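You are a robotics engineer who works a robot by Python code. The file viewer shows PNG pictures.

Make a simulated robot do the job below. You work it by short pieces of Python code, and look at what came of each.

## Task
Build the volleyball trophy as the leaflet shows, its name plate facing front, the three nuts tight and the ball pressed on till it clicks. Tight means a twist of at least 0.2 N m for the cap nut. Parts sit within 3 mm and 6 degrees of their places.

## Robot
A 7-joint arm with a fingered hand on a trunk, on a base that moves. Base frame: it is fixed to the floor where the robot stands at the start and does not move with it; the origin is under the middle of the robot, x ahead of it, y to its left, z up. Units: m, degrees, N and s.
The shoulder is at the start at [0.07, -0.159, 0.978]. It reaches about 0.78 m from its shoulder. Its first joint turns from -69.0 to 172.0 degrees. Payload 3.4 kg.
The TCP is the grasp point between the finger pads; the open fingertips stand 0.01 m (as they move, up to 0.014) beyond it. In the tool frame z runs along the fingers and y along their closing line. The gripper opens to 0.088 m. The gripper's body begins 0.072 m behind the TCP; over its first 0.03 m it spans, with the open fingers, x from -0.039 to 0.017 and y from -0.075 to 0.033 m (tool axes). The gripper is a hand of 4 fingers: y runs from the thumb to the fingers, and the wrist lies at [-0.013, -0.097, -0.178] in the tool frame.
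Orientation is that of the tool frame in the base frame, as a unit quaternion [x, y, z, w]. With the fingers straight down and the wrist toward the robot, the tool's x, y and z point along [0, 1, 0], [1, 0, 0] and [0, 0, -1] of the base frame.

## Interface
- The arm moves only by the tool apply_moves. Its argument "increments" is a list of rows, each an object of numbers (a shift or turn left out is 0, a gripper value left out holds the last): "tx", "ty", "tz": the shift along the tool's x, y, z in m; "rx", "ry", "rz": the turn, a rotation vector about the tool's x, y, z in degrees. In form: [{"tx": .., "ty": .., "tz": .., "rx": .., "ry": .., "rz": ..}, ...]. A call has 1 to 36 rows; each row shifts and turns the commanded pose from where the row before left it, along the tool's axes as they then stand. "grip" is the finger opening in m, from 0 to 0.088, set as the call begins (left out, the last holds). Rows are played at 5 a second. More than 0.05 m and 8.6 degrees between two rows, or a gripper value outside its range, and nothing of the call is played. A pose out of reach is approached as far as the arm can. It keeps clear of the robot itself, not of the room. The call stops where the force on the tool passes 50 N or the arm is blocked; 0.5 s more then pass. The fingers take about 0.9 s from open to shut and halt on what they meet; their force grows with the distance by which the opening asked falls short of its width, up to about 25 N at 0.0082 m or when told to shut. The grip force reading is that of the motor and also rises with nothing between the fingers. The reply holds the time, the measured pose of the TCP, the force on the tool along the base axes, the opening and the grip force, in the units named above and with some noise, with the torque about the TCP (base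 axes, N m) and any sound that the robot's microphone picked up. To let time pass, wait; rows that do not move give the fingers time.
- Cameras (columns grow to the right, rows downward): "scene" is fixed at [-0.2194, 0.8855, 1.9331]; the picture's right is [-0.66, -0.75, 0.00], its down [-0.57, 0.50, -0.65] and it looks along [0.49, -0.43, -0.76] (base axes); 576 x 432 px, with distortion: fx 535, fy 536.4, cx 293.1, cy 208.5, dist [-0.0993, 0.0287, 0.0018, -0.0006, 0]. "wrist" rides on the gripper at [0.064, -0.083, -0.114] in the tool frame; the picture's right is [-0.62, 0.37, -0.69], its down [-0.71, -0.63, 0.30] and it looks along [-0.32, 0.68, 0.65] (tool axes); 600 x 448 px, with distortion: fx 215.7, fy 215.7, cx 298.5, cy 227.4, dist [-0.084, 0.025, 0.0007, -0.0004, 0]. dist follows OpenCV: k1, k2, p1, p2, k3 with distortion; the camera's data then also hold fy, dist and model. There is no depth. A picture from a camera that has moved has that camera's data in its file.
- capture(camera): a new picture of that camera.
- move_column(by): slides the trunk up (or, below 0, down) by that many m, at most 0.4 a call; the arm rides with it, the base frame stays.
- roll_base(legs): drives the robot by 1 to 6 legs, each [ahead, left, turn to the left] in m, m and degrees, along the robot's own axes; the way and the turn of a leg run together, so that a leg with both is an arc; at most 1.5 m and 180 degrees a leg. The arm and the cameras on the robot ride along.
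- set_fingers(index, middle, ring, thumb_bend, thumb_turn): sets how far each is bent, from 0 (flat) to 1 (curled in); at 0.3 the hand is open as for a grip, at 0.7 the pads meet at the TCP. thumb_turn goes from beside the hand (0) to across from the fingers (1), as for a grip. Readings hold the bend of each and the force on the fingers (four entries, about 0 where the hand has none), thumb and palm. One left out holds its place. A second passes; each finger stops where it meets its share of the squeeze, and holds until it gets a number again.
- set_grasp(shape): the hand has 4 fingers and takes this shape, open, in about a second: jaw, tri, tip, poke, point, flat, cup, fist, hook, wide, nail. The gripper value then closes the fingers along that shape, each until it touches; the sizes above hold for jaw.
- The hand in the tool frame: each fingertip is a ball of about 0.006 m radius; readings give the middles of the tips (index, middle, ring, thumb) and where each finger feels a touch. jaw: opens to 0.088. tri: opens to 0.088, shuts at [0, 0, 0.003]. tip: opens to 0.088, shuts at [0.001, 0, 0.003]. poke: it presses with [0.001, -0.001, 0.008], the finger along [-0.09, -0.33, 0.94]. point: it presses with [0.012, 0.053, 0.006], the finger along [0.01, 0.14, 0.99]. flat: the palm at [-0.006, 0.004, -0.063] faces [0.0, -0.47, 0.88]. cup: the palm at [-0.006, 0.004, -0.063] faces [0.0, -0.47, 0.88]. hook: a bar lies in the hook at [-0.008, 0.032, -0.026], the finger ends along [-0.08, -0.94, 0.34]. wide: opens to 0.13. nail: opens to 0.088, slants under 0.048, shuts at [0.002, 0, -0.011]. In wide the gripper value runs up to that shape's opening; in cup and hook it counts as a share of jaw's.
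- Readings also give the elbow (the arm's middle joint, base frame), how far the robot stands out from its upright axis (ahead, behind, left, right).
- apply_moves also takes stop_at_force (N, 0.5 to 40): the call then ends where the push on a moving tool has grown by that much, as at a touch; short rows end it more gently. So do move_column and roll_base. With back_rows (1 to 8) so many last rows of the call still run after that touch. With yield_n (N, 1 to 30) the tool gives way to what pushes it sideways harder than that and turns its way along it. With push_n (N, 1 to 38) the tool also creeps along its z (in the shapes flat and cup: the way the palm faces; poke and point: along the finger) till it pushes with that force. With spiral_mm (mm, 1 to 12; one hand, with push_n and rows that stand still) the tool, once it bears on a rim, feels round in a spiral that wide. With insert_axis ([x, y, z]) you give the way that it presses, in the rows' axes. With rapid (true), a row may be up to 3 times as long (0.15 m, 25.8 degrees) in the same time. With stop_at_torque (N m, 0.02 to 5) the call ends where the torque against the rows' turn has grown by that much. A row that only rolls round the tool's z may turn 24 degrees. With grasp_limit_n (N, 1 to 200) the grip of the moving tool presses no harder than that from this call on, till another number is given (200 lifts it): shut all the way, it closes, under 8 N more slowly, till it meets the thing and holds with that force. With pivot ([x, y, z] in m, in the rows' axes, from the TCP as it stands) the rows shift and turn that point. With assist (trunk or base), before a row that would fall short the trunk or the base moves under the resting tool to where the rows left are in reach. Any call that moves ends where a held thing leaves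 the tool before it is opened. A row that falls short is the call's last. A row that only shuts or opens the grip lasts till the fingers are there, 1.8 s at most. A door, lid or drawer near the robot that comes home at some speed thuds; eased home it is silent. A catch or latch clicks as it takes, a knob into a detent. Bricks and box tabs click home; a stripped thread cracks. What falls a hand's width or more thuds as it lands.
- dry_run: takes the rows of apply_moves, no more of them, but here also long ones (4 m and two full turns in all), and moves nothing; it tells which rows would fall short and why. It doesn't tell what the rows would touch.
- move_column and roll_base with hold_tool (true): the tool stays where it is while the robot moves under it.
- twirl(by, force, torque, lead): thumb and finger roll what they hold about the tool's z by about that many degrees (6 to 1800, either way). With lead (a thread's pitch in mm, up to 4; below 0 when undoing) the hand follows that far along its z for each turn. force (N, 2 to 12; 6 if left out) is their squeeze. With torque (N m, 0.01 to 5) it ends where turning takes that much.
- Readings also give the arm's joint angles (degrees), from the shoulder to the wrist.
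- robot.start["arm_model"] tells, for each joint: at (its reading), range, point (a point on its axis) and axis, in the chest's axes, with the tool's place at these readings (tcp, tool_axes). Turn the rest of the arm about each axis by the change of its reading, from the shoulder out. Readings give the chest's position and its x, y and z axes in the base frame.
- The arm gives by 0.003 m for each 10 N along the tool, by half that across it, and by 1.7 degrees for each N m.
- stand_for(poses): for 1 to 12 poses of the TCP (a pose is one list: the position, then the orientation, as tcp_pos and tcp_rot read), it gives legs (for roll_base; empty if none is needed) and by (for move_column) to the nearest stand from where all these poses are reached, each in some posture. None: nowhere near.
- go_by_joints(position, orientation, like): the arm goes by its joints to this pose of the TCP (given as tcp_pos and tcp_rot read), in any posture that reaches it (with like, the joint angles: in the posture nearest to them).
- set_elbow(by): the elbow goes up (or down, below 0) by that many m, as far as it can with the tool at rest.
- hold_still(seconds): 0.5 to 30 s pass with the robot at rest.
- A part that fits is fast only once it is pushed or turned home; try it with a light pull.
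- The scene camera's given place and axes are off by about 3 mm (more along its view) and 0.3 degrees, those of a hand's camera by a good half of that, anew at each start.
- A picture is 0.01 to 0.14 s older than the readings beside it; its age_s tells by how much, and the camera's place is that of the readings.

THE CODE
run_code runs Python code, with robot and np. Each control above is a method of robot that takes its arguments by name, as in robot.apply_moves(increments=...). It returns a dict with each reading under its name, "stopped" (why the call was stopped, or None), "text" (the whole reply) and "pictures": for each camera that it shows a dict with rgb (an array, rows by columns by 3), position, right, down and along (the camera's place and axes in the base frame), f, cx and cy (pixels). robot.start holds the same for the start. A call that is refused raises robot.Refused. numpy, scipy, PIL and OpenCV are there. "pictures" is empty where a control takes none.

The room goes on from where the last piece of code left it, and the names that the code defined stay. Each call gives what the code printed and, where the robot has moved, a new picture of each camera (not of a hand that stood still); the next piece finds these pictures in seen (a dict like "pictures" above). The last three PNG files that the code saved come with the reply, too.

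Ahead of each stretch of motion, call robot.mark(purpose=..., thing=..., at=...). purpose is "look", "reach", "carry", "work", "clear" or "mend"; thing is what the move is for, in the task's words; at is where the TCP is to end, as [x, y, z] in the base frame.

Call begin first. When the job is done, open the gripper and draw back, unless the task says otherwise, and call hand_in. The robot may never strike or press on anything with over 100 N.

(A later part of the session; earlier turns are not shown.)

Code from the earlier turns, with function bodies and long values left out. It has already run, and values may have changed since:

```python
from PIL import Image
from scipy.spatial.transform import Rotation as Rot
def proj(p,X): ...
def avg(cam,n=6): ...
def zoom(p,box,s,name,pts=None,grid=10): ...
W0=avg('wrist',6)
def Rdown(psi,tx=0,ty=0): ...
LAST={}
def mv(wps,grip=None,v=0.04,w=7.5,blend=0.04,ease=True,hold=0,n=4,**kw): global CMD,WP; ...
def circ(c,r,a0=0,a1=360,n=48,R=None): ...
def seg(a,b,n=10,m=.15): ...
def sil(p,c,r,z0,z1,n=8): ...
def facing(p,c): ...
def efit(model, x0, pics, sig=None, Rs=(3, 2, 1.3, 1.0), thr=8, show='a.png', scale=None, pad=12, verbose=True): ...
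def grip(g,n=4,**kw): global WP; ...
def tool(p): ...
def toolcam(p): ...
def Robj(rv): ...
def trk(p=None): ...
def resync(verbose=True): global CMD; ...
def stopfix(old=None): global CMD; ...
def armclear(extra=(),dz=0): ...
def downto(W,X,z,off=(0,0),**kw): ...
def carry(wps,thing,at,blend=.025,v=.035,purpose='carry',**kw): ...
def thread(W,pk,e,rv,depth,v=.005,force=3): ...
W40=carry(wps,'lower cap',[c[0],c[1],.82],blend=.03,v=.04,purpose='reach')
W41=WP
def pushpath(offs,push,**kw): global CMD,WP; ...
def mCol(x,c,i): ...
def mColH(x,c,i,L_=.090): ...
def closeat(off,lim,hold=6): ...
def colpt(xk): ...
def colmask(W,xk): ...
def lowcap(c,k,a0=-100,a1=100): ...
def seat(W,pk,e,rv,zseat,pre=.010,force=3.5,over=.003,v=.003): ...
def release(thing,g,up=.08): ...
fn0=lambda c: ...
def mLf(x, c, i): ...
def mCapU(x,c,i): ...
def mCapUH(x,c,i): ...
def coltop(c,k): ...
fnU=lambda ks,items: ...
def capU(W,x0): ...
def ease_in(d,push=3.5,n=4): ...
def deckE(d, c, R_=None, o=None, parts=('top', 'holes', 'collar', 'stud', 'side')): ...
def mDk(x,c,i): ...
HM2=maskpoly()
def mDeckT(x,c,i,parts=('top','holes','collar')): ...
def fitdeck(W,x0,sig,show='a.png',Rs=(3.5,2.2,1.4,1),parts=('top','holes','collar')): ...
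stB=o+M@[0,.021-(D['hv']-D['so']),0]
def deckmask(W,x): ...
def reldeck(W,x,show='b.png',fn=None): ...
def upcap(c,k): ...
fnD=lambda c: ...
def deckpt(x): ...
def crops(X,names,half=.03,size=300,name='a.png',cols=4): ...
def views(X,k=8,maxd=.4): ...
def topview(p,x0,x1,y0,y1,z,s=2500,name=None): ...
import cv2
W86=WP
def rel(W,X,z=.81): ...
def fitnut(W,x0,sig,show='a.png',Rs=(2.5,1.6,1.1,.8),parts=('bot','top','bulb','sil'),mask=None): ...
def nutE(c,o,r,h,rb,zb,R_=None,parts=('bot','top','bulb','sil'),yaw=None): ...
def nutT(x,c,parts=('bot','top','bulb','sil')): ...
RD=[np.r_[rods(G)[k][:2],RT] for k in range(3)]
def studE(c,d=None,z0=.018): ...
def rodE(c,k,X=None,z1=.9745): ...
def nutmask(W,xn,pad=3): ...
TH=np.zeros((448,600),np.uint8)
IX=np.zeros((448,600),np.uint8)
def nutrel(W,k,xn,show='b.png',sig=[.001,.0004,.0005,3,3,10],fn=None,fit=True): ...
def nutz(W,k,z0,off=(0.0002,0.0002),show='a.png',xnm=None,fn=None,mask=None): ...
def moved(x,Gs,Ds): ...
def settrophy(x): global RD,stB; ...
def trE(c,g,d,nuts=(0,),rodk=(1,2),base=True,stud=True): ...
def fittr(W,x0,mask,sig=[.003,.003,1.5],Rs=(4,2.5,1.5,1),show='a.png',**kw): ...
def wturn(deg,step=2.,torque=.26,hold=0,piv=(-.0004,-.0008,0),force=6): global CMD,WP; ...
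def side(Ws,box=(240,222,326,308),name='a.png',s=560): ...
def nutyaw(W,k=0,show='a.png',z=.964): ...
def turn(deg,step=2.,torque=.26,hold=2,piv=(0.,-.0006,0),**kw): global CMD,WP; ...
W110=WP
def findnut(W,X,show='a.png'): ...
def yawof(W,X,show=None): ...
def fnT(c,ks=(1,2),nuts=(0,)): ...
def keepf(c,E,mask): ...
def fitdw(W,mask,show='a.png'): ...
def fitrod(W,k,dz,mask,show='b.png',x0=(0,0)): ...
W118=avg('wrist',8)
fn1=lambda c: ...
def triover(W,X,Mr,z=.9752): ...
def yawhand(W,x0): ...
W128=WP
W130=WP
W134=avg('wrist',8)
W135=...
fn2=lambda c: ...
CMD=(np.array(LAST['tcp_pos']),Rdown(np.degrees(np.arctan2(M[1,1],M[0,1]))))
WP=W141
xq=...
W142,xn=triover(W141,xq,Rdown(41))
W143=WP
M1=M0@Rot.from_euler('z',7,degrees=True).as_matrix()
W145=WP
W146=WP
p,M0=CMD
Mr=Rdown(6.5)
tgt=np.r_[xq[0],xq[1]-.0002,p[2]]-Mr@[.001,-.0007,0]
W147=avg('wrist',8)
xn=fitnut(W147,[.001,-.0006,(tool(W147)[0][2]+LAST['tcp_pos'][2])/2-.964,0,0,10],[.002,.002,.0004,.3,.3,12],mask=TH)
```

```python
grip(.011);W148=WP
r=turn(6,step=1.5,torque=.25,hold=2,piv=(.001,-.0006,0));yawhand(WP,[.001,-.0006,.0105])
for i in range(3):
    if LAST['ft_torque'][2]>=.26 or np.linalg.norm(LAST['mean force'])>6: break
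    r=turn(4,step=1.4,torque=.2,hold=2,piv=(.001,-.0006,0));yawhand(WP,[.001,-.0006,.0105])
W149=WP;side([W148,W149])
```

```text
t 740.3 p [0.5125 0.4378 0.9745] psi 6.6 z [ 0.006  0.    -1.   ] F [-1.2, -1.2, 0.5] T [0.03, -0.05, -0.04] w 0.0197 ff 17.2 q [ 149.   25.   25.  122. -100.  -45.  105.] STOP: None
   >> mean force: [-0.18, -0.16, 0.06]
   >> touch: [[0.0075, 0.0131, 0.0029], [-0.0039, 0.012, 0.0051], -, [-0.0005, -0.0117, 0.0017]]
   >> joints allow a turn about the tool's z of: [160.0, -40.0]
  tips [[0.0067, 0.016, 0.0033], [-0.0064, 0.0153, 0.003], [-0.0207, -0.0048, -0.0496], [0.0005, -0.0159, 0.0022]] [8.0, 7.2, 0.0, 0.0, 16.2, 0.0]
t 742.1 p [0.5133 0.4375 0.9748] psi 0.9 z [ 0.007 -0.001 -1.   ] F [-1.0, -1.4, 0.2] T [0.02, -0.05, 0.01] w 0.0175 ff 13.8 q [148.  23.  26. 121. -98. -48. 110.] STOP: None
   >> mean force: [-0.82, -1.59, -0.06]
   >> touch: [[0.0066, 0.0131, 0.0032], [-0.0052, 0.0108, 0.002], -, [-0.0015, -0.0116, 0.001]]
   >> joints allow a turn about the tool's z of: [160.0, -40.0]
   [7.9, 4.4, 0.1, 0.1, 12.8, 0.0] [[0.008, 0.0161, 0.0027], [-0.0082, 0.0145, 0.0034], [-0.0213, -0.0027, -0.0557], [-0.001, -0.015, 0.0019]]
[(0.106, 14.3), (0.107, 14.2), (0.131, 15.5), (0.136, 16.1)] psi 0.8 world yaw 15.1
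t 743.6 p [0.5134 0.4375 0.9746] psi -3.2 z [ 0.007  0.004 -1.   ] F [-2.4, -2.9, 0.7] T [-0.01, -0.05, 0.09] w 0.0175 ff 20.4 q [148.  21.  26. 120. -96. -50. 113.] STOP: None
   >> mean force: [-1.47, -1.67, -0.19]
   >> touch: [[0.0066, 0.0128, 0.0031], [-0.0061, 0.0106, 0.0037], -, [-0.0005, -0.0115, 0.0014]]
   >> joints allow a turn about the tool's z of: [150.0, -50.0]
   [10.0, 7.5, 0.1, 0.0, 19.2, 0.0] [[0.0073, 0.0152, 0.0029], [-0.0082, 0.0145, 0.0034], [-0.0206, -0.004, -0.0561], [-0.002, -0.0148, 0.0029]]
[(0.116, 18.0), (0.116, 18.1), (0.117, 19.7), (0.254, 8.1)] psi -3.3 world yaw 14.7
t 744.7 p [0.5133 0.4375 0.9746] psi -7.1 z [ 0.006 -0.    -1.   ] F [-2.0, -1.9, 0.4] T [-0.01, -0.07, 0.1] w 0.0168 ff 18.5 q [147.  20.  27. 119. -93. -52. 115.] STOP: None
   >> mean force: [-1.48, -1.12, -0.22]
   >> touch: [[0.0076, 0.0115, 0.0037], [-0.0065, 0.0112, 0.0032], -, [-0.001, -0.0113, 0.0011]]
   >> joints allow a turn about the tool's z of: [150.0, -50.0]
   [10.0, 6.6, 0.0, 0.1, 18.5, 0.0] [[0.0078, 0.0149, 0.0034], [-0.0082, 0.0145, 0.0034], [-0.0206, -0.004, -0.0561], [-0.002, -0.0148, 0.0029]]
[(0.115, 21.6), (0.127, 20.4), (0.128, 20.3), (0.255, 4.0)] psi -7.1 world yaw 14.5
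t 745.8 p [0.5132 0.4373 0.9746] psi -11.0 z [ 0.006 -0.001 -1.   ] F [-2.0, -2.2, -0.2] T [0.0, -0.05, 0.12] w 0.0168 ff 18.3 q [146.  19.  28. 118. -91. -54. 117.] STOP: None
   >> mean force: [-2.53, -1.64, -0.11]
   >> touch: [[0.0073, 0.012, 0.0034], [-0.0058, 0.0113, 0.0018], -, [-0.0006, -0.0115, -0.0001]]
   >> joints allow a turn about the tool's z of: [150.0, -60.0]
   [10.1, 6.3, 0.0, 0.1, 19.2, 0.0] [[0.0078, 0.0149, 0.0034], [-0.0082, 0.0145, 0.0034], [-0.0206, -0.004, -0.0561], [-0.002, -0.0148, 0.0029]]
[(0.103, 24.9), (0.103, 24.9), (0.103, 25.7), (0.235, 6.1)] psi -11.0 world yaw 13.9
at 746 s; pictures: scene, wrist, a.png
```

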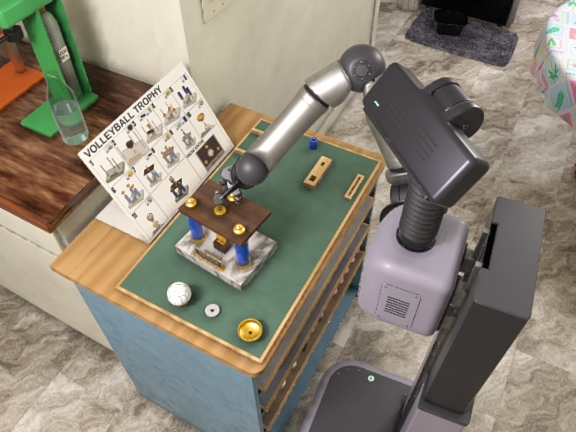

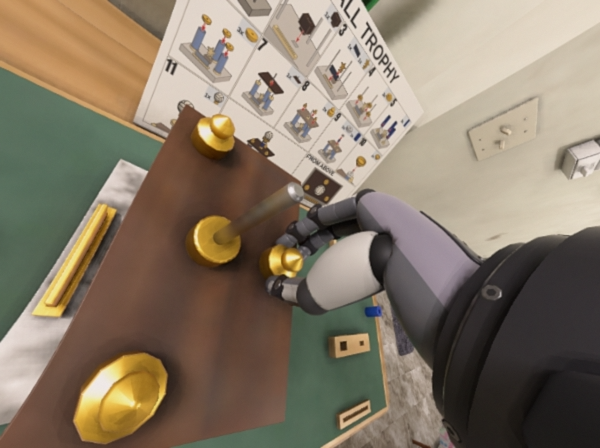

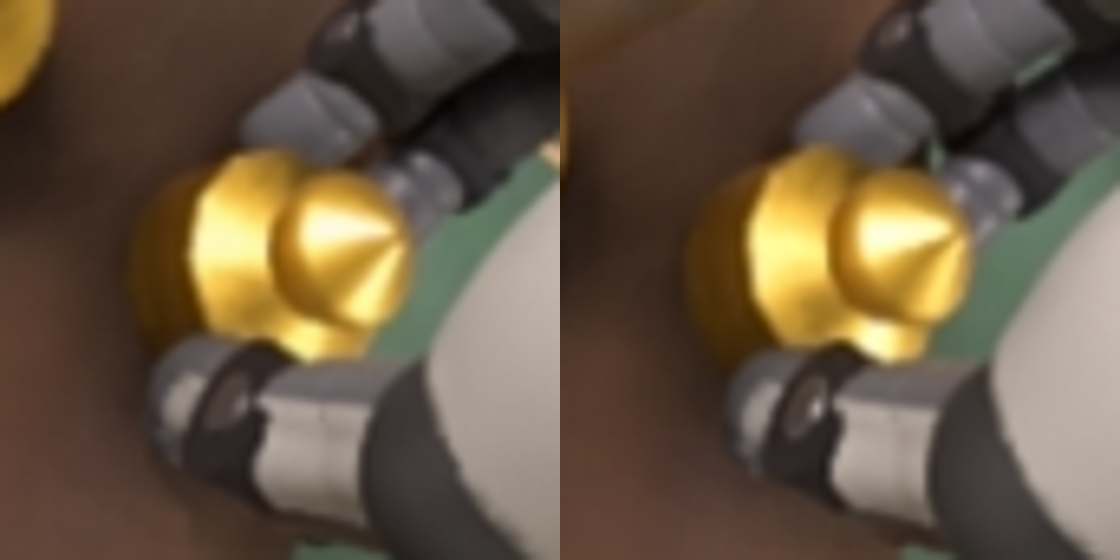

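```python
for i in range(5):
    if LAST['ft_torque'][2]>=.26 or np.linalg.norm(LAST['mean force'])>6: break
    r=turn(5,step=1.7,torque=.2,hold=2,piv=(.001,-.0006,0));yawhand(WP,[.001,-.0006,.0105])
W150=WP;side([W149,W150])
```

```text
t 746.9 p [0.5125 0.4364 0.9742] psi -16.0 z [ 0.006 -0.001 -1.   ] F [-1.7, -2.5, -0.3] T [0.01, -0.04, 0.25] w 0.017 ff 19.2 q [146.  17.  28. 116. -88. -57. 120.] STOP: None
   >> mean force: [-2.37, -2.84, 0.14]
   >> touch: [[0.0045, 0.0135, 0.0031], [-0.0058, 0.0105, 0.0021], -, [-0.0013, -0.0125, 0.0012]]
   >> joints allow a turn about the tool's z of: [140.0, -60.0]
   [12.1, 6.1, 0.1, 0.0, 20.7, 0.1] [[0.0058, 0.0146, 0.0029], [-0.0082, 0.0145, 0.0034], [-0.0206, -0.004, -0.0561], [-0.002, -0.0148, 0.0029]]
[(0.132, 0.4), (0.194, 23.4), (0.281, 6.5), (0.283, 15.1)] psi -16.0 world yaw 14.4
t 748.4 p [0.5118 0.4353 0.9747] psi -21.0 z [ 0.004 -0.002 -1.   ] F [-2.4, -6.1, 0.7] T [0.01, -0.02, 0.17] w 0.0167 ff 16.8 q [145.  16.  29. 115. -85. -59. 123.] STOP: None
   >> mean force: [-2.46, -4.74, 0.0]
   >> touch: [[0.0069, 0.0127, 0.0034], [-0.0041, 0.0107, 0.0022], -, [0.0001, -0.0118, 0.0012]]
   >> joints allow a turn about the tool's z of: [140.0, -70.0]
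   [12.8, 5.8, 0.0, 0.1, 19.6, 0.0] [[0.0091, 0.0151, 0.0032], [-0.0086, 0.0143, 0.002], [-0.0206, -0.004, -0.0561], [-0.002, -0.0148, 0.0029]]
[(0.329, 6.3), (0.335, 21.3), (0.357, 11.0), (0.393, 11.4)] psi -21.0 world yaw 15.3
t 749.7 p [0.5082 0.4329 0.9745] psi -26.4 z [ 0.003 -0.008 -1.   ] F [-7.4, -9.9, 1.2] T [-0.02, 0.0, 0.1] w 0.0167 ff 17.3 q [145.  14.  29. 113. -82. -62. 125.] STOP: None
   >> mean force: [-6.44, -10.12, 0.02]
   >> touch: [[0.0061, 0.0138, 0.0028], [-0.0042, 0.0087, -0.0007], -, [0.0015, -0.0115, 0.0013]]
   >> joints allow a turn about the tool's z of: [130.0, -70.0]
   [11.8, 2.3, 0.1, 0.1, 19.3, 0.1] [[0.0049, 0.0174, 0.0025], [-0.0065, 0.0106, 0.0024], [-0.0206, -0.004, -0.0561], [0.0004, -0.0127, 0.0017]]
[(0.226, 12.6), (0.33, 27.5), (0.335, 28.0), (0.338, 16.2)] psi -26.3 world yaw 16.3
at 750 s; pictures: scene, wrist, a.png
```

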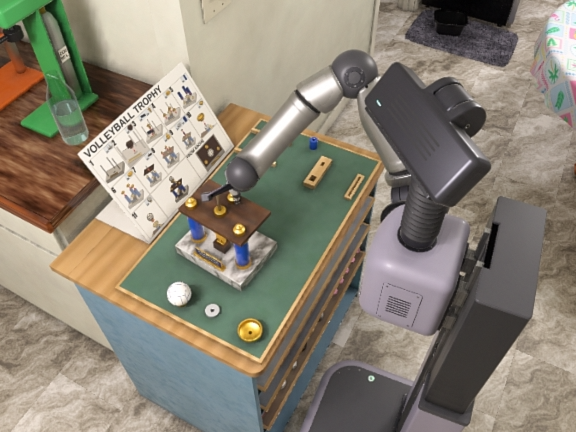

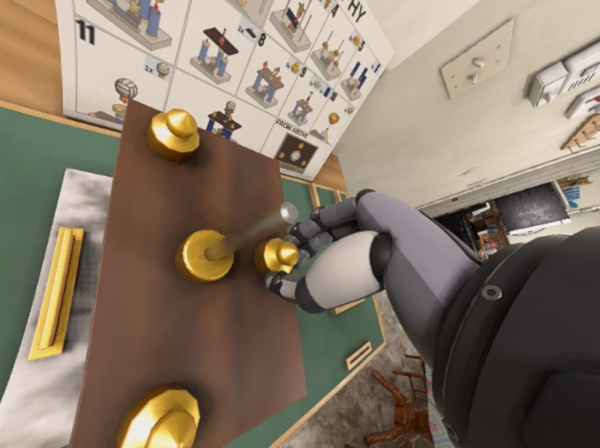

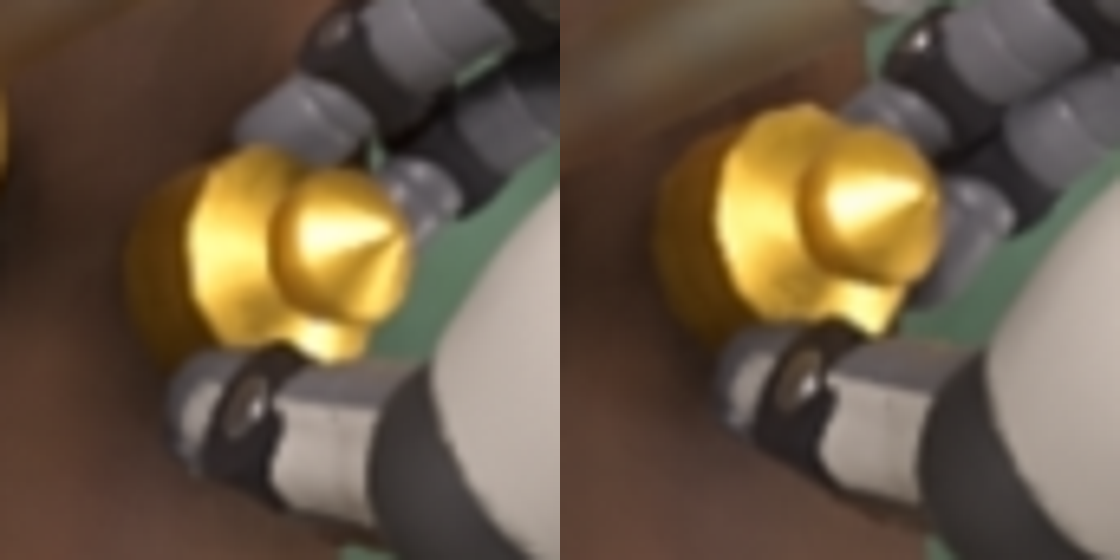

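```python
p,M0=release('cap nut 3',.042,up=.06);resync();W151=avg('wrist',8);trk(W151);yawhand(W151,[.001,-.0006,.0105])
x=fittr(W151,[0,0,0],(HM2>0)|(TH>0)|(IX>0),nuts=(0,),rodk=(),base=True,stud=False,Rs=(4,2.5,1.5,1))
SP=np.array([.638,.056,.83])
vs=views(SP,12,.35);print(vs);crops(SP,[n for d,n in vs],name='b.png',half=.035)
crops(np.r_[stB[:2],1.005],['W117','W118','W128','W130','W136','W141','W142','W147'],half=.05,size=400,name='c.png')
```

```text
t 752.4 p [0.5077 0.4312 0.9739] psi -26.4 z [ 0.002 -0.011 -1.   ] F [0.0, -0.3, 0.7] T [-0.04, -0.04, -0.01] w 0.0412 ff 0.1 q [145.  14.  29. 114. -82. -62. 125.] STOP: None
   >> mean force: [-0.91, -0.95, 1.0]
   >> joints allow a turn about the tool's z of: [130.0, -70.0]
  tips [[0.0071, 0.0275, 0.004], [-0.0068, 0.027, 0.0024], [-0.0206, -0.0061, -0.0475], [0.0016, -0.0277, 0.0022]] [0.0, 0.0, 0.0, 0.0, 0.0, 0.0]
  resync [-0.0007 -0.0001 -0.0002] [0.0863 0.0882 0.1697] res 0.0007
  tracking err [-0.004  -0.0055 -0.0017] [-0.5696 -0.0608  0.1098]
[(0.321, 9.6), (0.321, 10.3), (0.34, 29.5), (0.411, 19.5)] psi -26.4 world yaw 13.2
fit [0.0004 0.0006 0.0951] 
  sd [0.0001 0.0001 0.075 ] n 90 med 0.28
[(np.float64(0.265), 'W41'), (np.float64(0.284), 'W40')]
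at 752 s; pictures: scene, wrist, a.png, b.png, c.png
```

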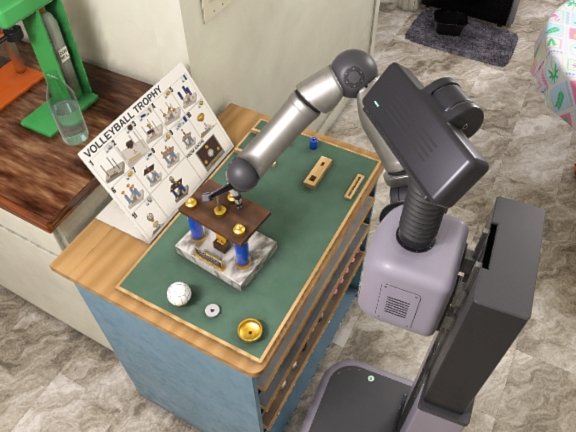

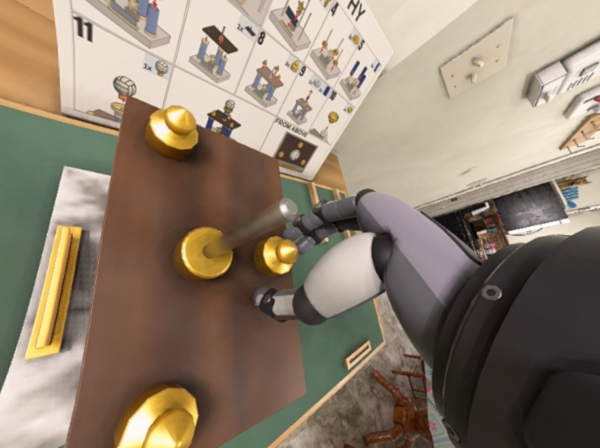

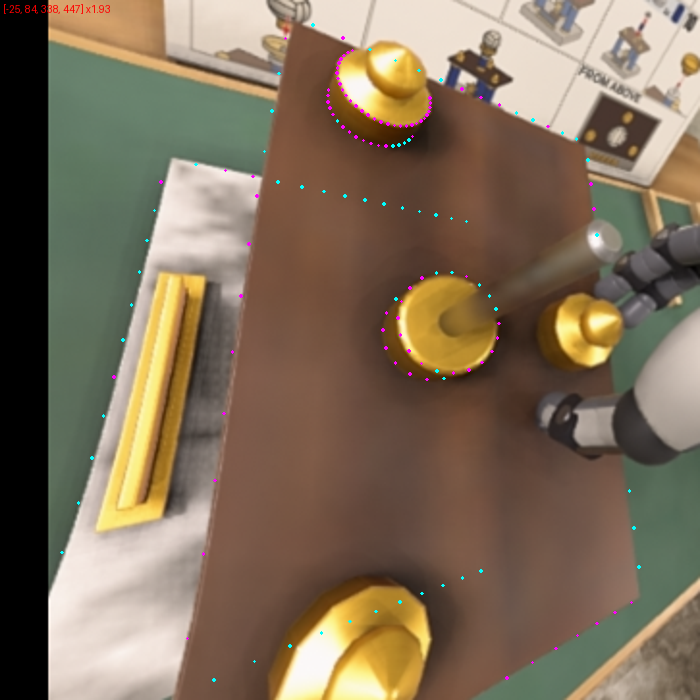

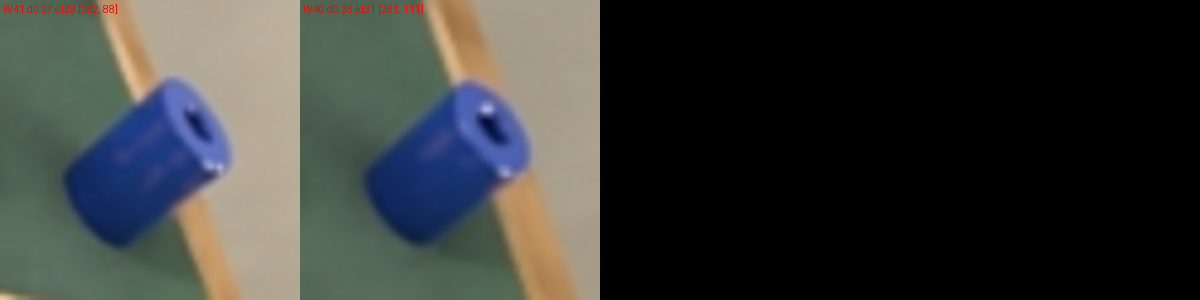

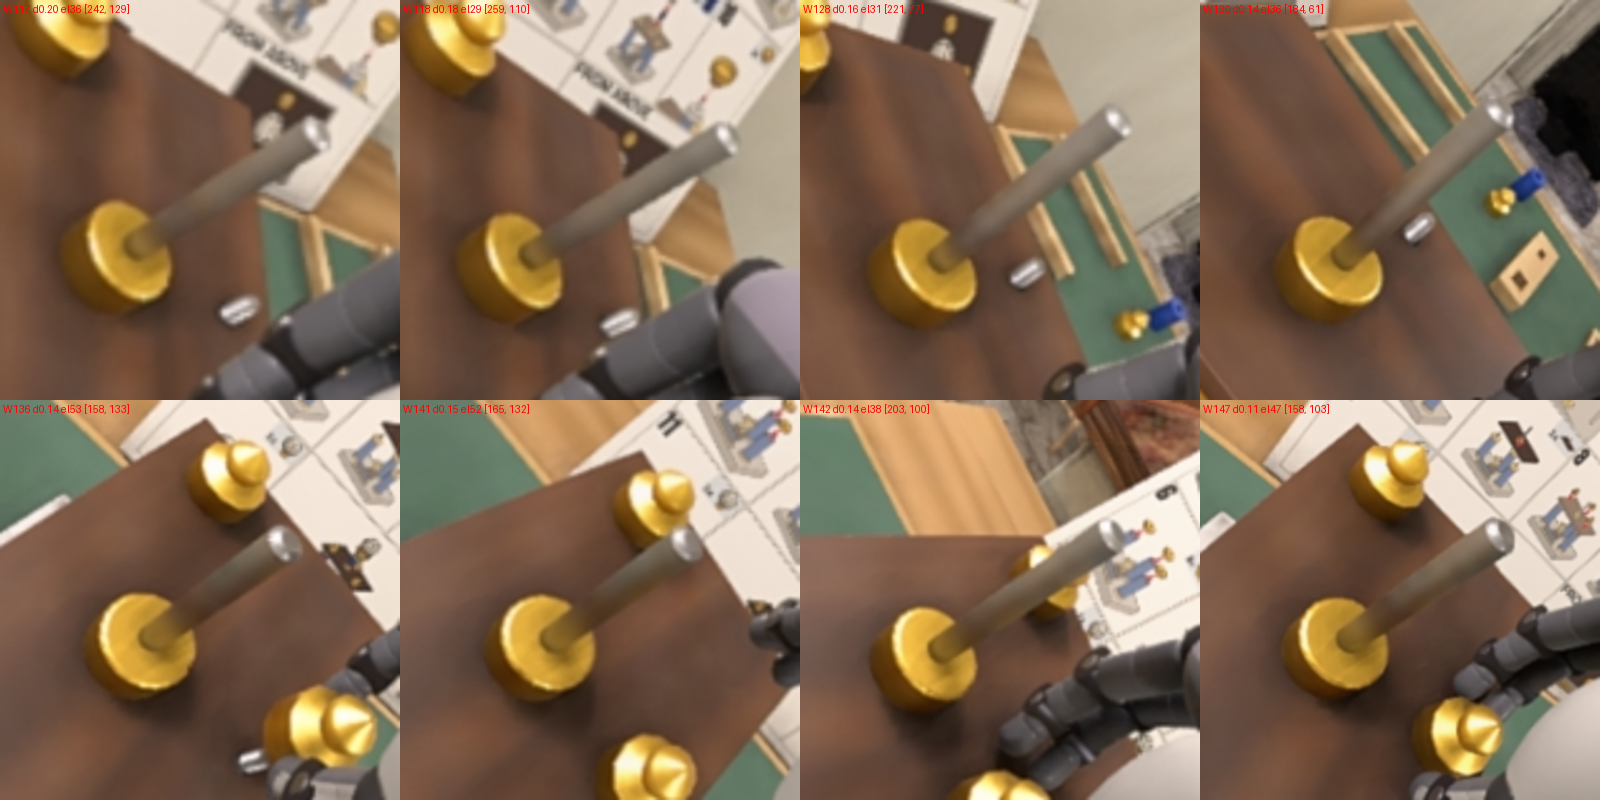

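```python
def stE(c,X,r,zt,cr=.0142,zc=.977,parts=('sil','top','collar'),z0=None):
    f=facing(c,X);E=[]
    if 'sil' in parts: E+=[sil(c,X,r,z0 or zc+.012,zt-.003,10)]
    if 'top' in parts: E+=[circ([X[0],X[1],zt-.0004],r-.0003,f+110,f+250,n=8)]
    if 'collar' in parts: E+=[circ([X[0],X[1],zc-.0004],cr,f+110,f+160,n=5),circ([X[0],X[1],zc-.0004],cr,f+200,f+250,n=5),circ([X[0],X[1],.964],cr,f-75,f+75,n=12),sil(c,X,cr,.966,.974,3)]
    return np.vstack(E)
Ws=[W118,W128,W130,W142,W147];n=len(Ws)
def f(x,c,i):
    E=stE(c,[x[0],x[1]],x[2],x[3],x[4],x[5]);E[:,:3]+=x[6+3*i:9+3*i];return E
x=efit(f,np.r_[stB[0],stB[1],.0038,1.041,.014,.977,np.zeros(3*n)],Ws,np.r_[.002,.002,.001,.003,.001,.001,[.0007]*3*n],Rs=(3,2,1.3,1),thr=6,show='a.png');print(x[:6],stB)
ST=dict(r=x[2],zt=x[3],cr=x[4],zc=x[5]);stB=np.r_[x[:2],.964]
def cylE(c,o,r,h,ri,R_=None,parts=('bot','top','sil','hole'),n=8):
    R_=np.eye(3) if R_ is None else R_;z=R_[:,2];o=np.array(o,float);dd=R_.T@(c['position']-o);f=np.degrees(np.arctan2(dd[1],dd[0]));E=[]
    if 'bot' in parts: E+=[circ(o,r,f-78,f+78,n=14,R=R_)]
    if 'top' in parts: E+=[circ(o+z*h,r,n=30,R=R_)]
    if 'hole' in parts: E+=[circ(o+z*h,ri,n=12,R=R_)]
    if 'sil' in parts:
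        b=np.degrees(np.arccos(min(1,r/np.hypot(*dd[:2]))))
        for sg in(1,-1):
            u=R_@[r*np.cos(np.radians(f+sg*b)),r*np.sin(np.radians(f+sg*b)),0];E+=[seg(o+u,o+u+z*h,n,.12)]
    return np.vstack(E)
Ws=[W41,W40,W0,W135];n=len(Ws)
def f(x,c,i):
    E=cylE(c,[x[0],x[1],.81],x[2],x[3],x[4],parts=('top','hole') if i==3 else ('bot','top','sil','hole'));E[:,:3]+=x[5+3*i:8+3*i];return E
xs=efit(f,np.r_[.638,.057,.012,.033,.0045,np.zeros(3*n)],Ws,np.r_[.003,.003,.001,.004,.001,[.0007]*3*n],Rs=(3.5,2,1.3,1),thr=6,show='b.png');print(xs[:5])
```

```text
fit [ 0.4992  0.4871  0.0039  1.041   0.0137  0.9776  0.0002 -0.0011 -0.0012 -0.0007  0.0001 -0.0001  0.0002  0.002  -0.     -0.001  -0.0018  0.0005 -0.0001
 -0.     -0.0001] 
  sd [0.0007 0.0006 0.0001 0.0003 0.0002 0.0004 0.0008 0.0008 0.0007 0.0007 0.0006 0.0005 0.0007 0.0007 0.0005 0.0007 0.0007 0.0006 0.0006 0.0006 0.0005] n 254 med 0.2
[0.4992 0.4871 0.0039 1.041  0.0137 0.9776] [0.4999 0.4874 0.964 ]
fit [ 0.6382  0.0548  0.0117  0.0313  0.0044 -0.     -0.      0.      0.0012 -0.0001  0.0001  0.     -0.0001  0.0046 -0.0001  0.0009 -0.0003] 
  sd [0.0008 0.0005 0.0001 0.0003 0.0002 0.0006 0.0006 0.0004 0.0011 0.0006 0.0006 0.0006 0.0006 0.0021 0.0007 0.0009 0.0008] n 254 med 0.13
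[0.6382 0.0548 0.0117 0.0313 0.0044]
at 752 s; pictures: b.png
```

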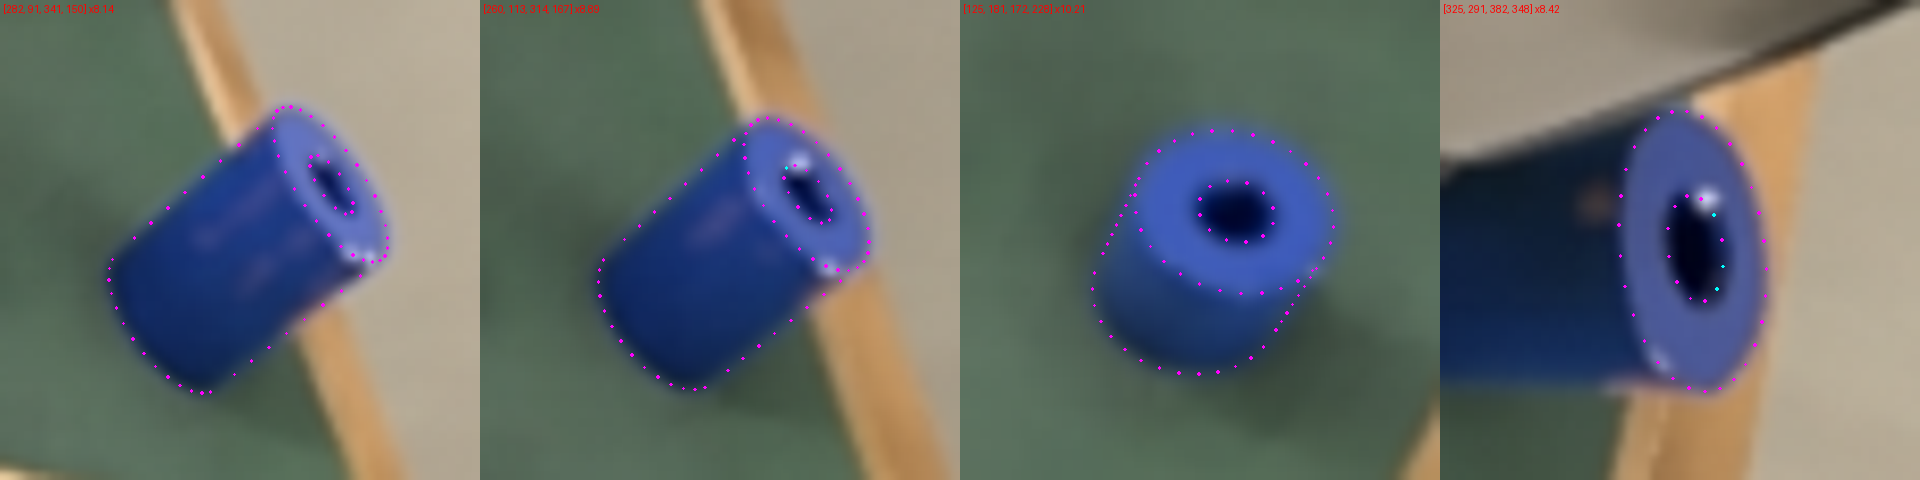

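```python
zoom(W134,(300,0,450,110),7,'a.png',grid=0);zoom(W86,(300,160,410,230),9,'b.png',grid=0)
a=Image.fromarray(W110['rgb']).crop((0,0,240,270)).resize((960,1080),Image.BICUBIC);a.save('c.png')
```

```text
at 752 s; pictures: a.png, b.png, c.png
```

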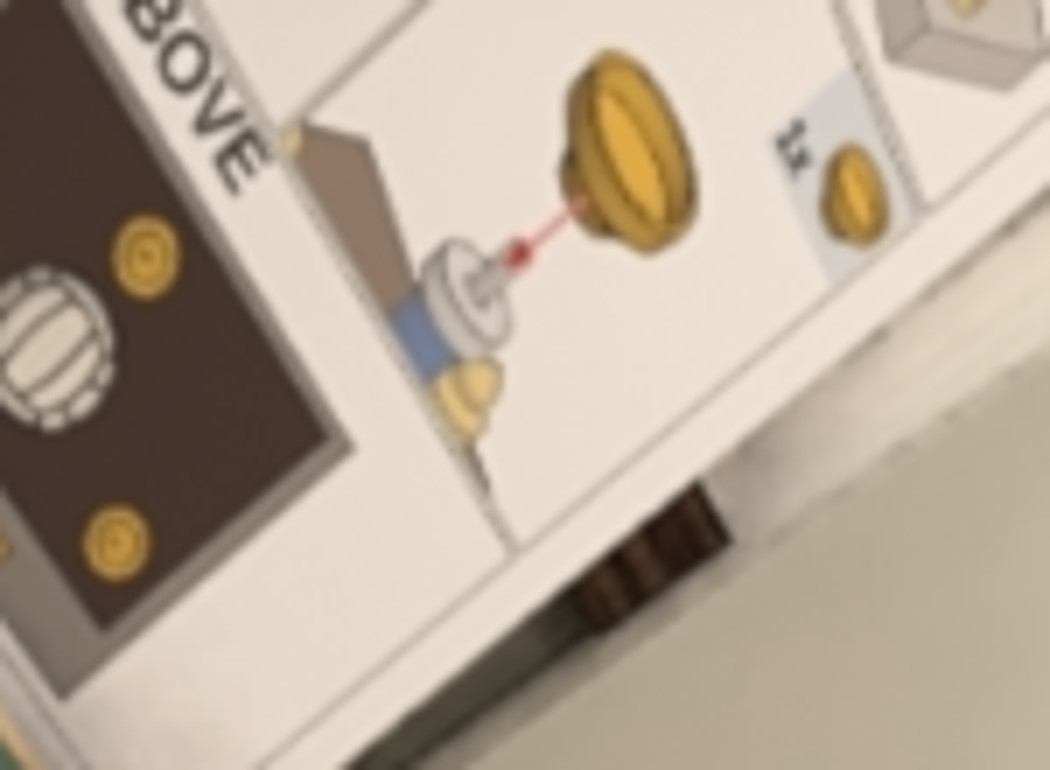

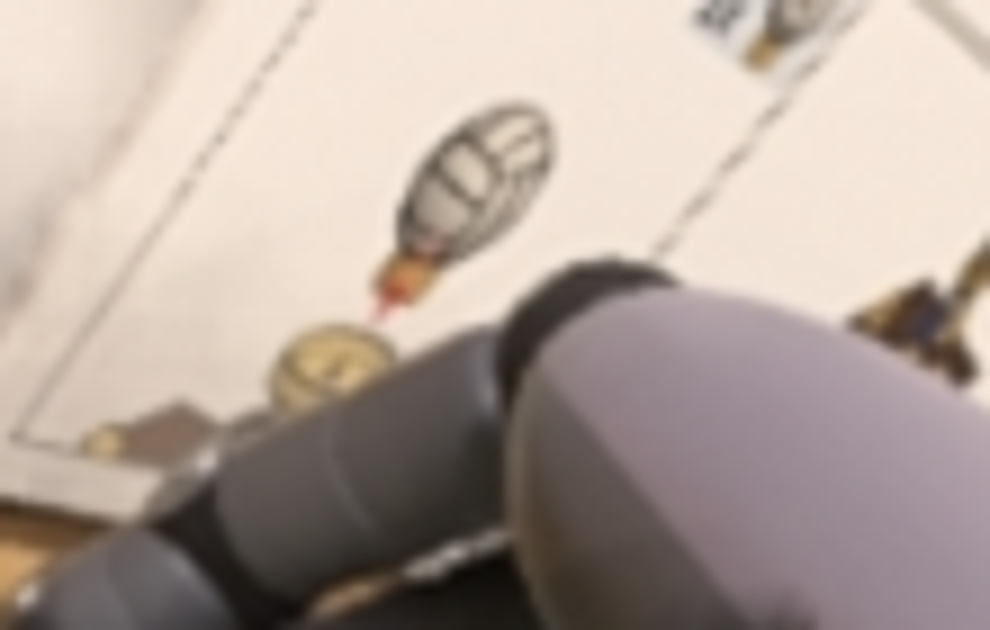

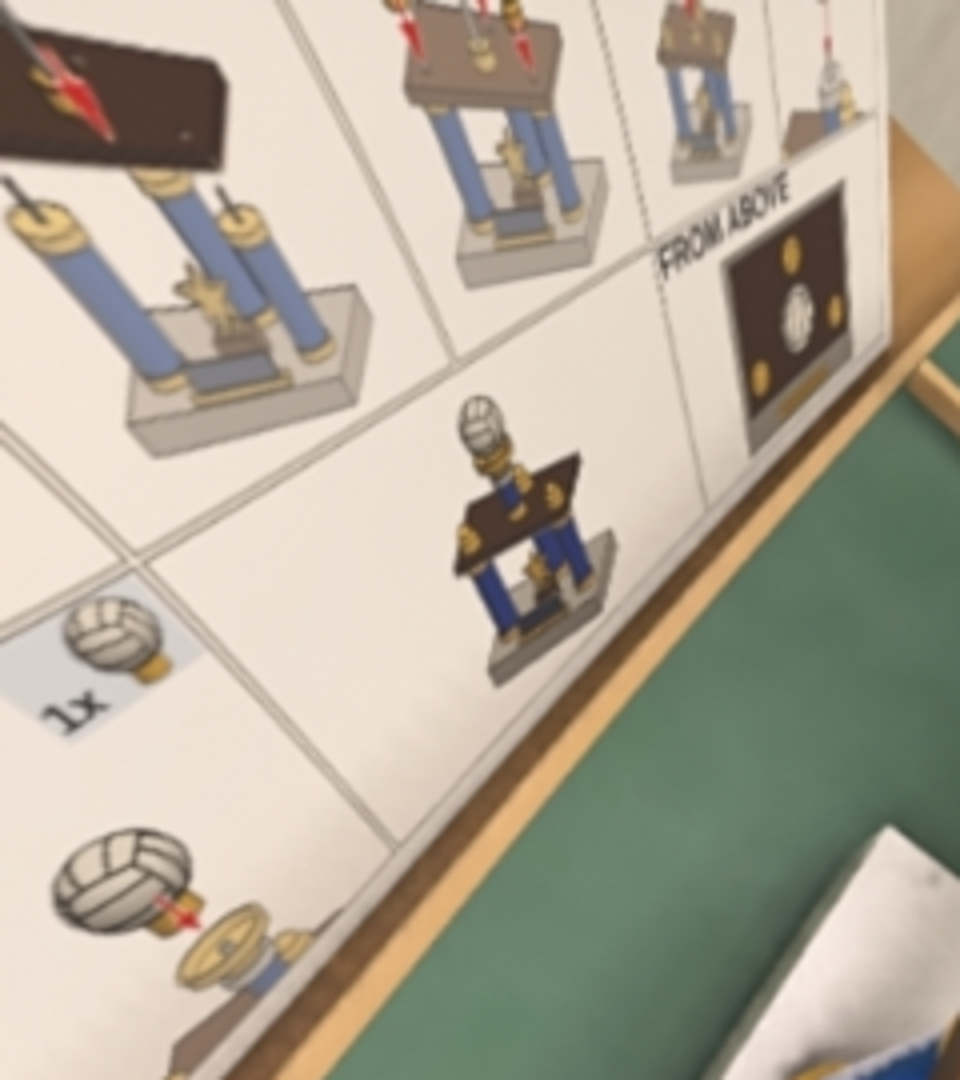

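```python
SP=np.r_[xs[:2],.81];SPD=dict(r=.0119,h=.032,ri=.0045)
p,M0=CMD;Mn=Rdown(15)
wps=[(p+[-.002,-.002,.045],M0),([.535,.37,1.025],Rdown(-18)),([.60,.16,.96],Rdown(5)),([SP[0],SP[1],.905],Mn),([SP[0],SP[1],.872],Mn)]
W152=carry(wps,'blue spacer',[SP[0],SP[1],.835],blend=.015,v=.04,purpose='reach');W152=avg('wrist',8);armclear()
x=efit(lambda x,c,i:cylE(c,x[:3],x[3],x[4],x[5]),[SP[0],SP[1],.81,.0119,.032,.0045],[W152],[.003,.003,.0003,.0003,.0005,.0005],Rs=(3.5,2,1.2,.8),show='a.png',pad=15)
```

```text
t 756.8 p [0.639  0.0546 0.8724] psi 15.1 z [ 0.003  0.    -1.   ] F [-0.1, 0.1, -0.5] T [-0.04, -0.01, 0.0] w 0.0413 ff 0.0 q [165.  66. -29.  86. -36. -16. -26.] STOP: None
   >> joints allow a turn about the tool's z of: [150.0, -30.0]
  tracking err [ 0.0009 -0.0003  0.0012] [-0.2121 -0.0652  0.2911]
   [[0.0071, 0.0275, 0.004], [-0.0068, 0.027, 0.0024], [-0.0206, -0.0054, -0.0463], [0.0016, -0.0277, 0.0022]] [0.0, 0.1, 0.0, 0.1, 0.0, 0.0]
  elbow [0.3066 0.0164 1.2199] wrist [0.5469 0.0193 1.0512] axis to tips [0.512 0.487 0.428]
fit [0.6401 0.0546 0.81   0.012  0.031  0.0046] 
  sd [0.0003 0.0002 0.0003 0.0001 0.0005 0.0003] n 68 med 0.11
at 757 s; pictures: scene, wrist, a.png
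```

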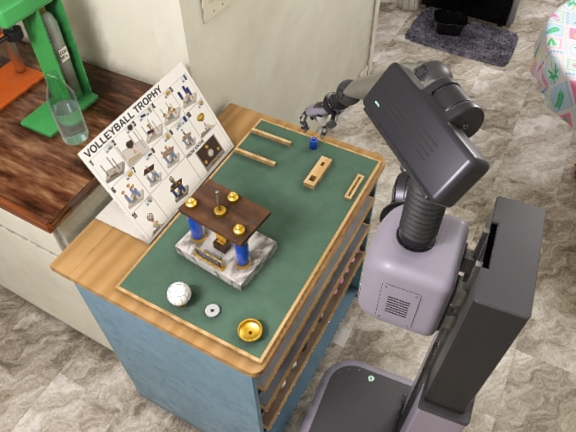

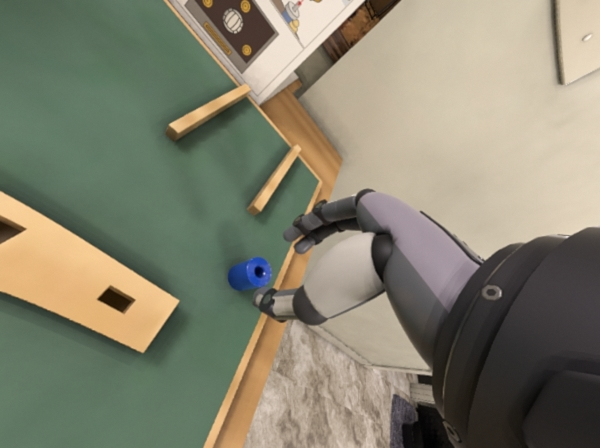

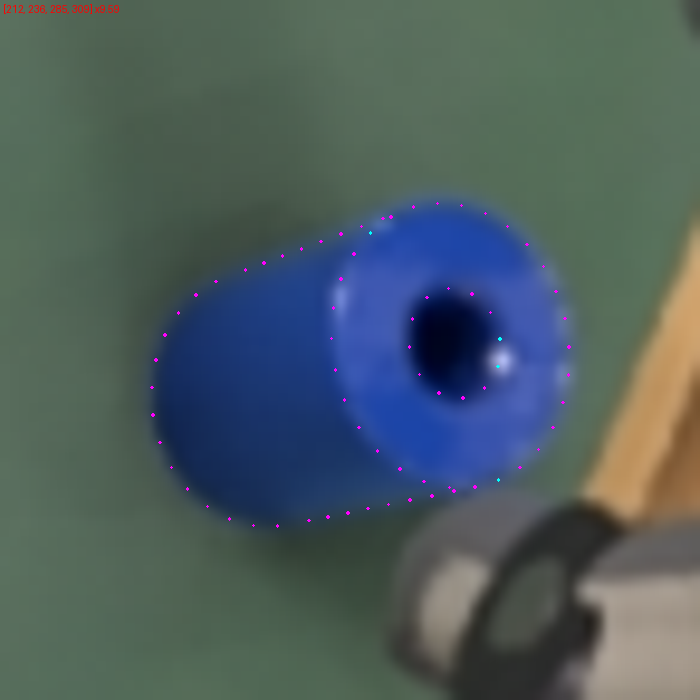

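```python
SP=x[:3].copy();SPD=dict(r=.012,h=.0315,ri=.0046)
downto(W152,SP,.8335,off=(-.0003,-.0006),v=.009,stop_at_force=5);stopfix(CMD[1]);W153=avg('wrist',8);trk(W153)
def fitcyl(W,x0,sig,Dm,mask=None,show='a.png',Rs=(2.5,1.6,1.1,.8),parts=('bot','top','sil','hole'),thr=6):
    tc=toolcam(W);x0=np.array(x0,float);f=lambda x,c,i:cylE(c,x[:3],Dm['r'],Dm['h'],Dm['ri'],Robj([x[3],x[4],0]),parts)
    keep=np.ones(len(f(x0,tc,0)),bool)
    if mask is not None:
        uv=proj(tc,f(x0,tc,0)[:,:3]);keep=mask[uv[:,1].astype(int),uv[:,0].astype(int)]==0
    return efit(lambda x,c,i:f(x,c,i)[keep],x0,[tc],sig,thr=thr,show=show,Rs=Rs,pad=14)
def zmean(W): return (tool(W)[0][2]+LAST['tcp_pos'][2])/2
xc=fitcyl(W153,[-.0003,-.0006,zmean(W153)-.81,0,0],[.002,.002,.0004,.3,.3],SPD)
if abs(xc[0]+.0003)<.002 and abs(xc[1]+.0006)<.002:
    W154=closeat([(xc[0]+.0003)*.9,(xc[1]+.0006)*.9,0],9,hold=5);zoom(W154,(230,222,326,318),8,'b.png')
```

```text
xy step [0.0017 0.0006]
t 758.8 p [0.6416 0.0565 0.8339] psi 15.1 z [ 0.  0. -1.] F [-0.3, -0.7, 0.1] T [-0.03, 0.03, -0.05] w 0.0413 ff 0.1 q [155.  70. -21.  82. -37. -13. -27.] STOP: None
   >> joints allow a turn about the tool's z of: [150.0, -20.0]
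  tracking err [ 0.0014  0.0013 -0.0001] [-0.0716  0.0722  0.2029]
fit [ 0.0004 -0.0019  0.0237 -0.4939 -0.1175] 
  sd [0.0003 0.0004 0.0004 0.6564 0.4971] n 61 med 0.2
t 760.6 p [0.6407 0.0558 0.8346] psi 15.1 z [ 0.  0. -1.] F [1.4, -0.7, -0.3] T [0.02, 0.02, -0.01] w 0.0147 ff 6.6 q [155.  70. -21.  83. -37. -13. -27.] STOP: None
   >> mean force: [-0.13, 0.08, 0.13]
   >> touch: [[0.0062, 0.0081, 0.0033], [-0.0061, 0.0096, 0.0026], -, [-0.0015, -0.0119, 0.0011]]
   >> joints allow a turn about the tool's z of: [150.0, -20.0]
   [[0.0081, 0.0114, 0.004], [-0.0066, 0.0132, 0.0035], [-0.0209, -0.0059, -0.0504], [-0.0011, -0.0166, 0.0017]] [4.3, 3.1, 0.0, 0.1, 6.6, 0.0]
at 761 s; pictures: scene, wrist, a.png, b.png
```

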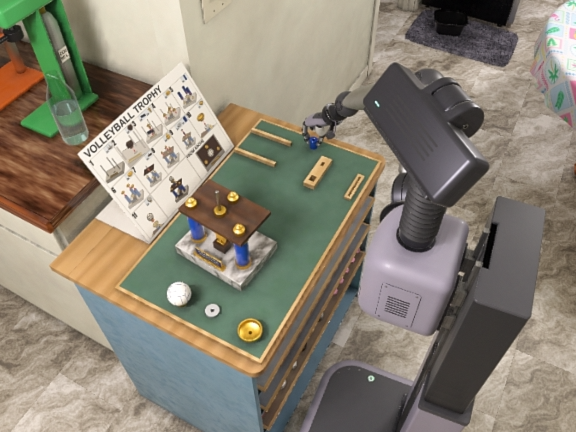

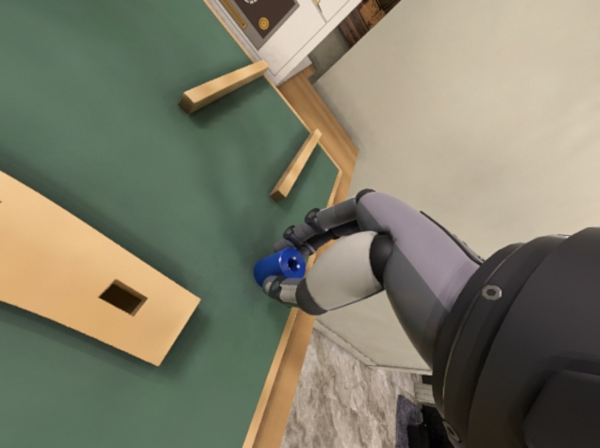

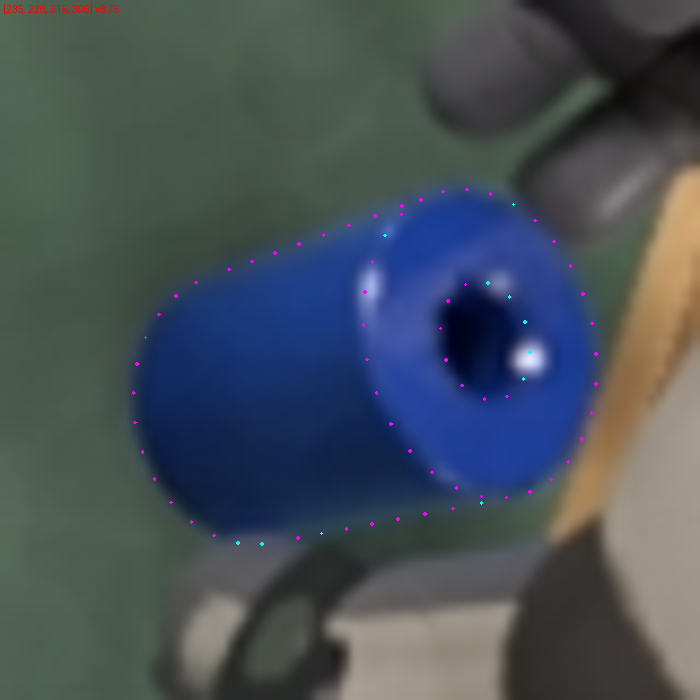

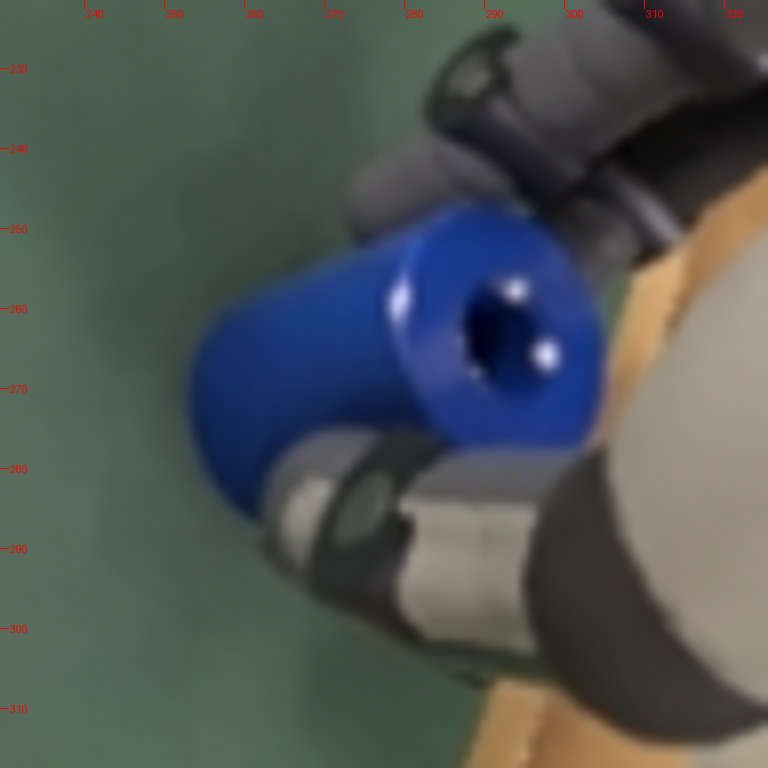

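```python
p,M0=CMD;Mr=Rdown(0)
wps=[(p+[0,0,.06],M0),([.58,.25,1.06],Rdown(8)),([stB[0]+.005,stB[1]-.03,1.095],Mr),([stB[0],stB[1],1.092],Mr),([stB[0],stB[1],1.080],Mr)]
W155=carry(wps,'blue spacer',[stB[0],stB[1],1.002],blend=.012,v=.04);W155=avg('wrist',8);armclear()
TH3=np.zeros((448,600),np.uint8);cv2.fillPoly(TH3,[np.array([[260,284],[264,276],[272,273],[283,273],[287,276],[303,275],[308,255],[340,235],[375,230],[385,285],[340,315],[312,319],[280,311],[262,297]],np.int32)],1)
xc=fitcyl(W155,[0,-.0015,.024,0,0],[.002,.001,.0005,4,4],SPD,mask=TH3,Rs=(3.5,2.2,1.3,.8))
Image.fromarray(W155['rgb']).resize((1200,896),Image.BICUBIC).save('c.png')
```

```text
Traceback (most recent call last):
  File "code168", line 3, in <module>
    W155=carry(wps,'blue spacer',[stB[0],stB[1],1.002],blend=.012,v=.04);W155=avg('wrist',8);armclear()
  File "code57", line 10, in carry
    assert 'every row' in d['text'],d['text']
           ^^^^^^^^^^^^^^^^^^^^^^^^
AssertionError: would fall short: row 12, 13, 14, 15, 16 (row 12: the arm would meet the robot's body; short by 0.017 m and 1.0 degrees; another posture of the arm reaches the last pose; with assist the robot looks for a place from which the rows are in reach)
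fingertips at the last pose, as now bent (base frame): [[0.51, 0.496, 1.076], [0.513, 0.481, 1.077], [0.493, 0.467, 1.13], [0.483, 0.486, 1.078]]
at 761 s; pictures: scene, wrist
```

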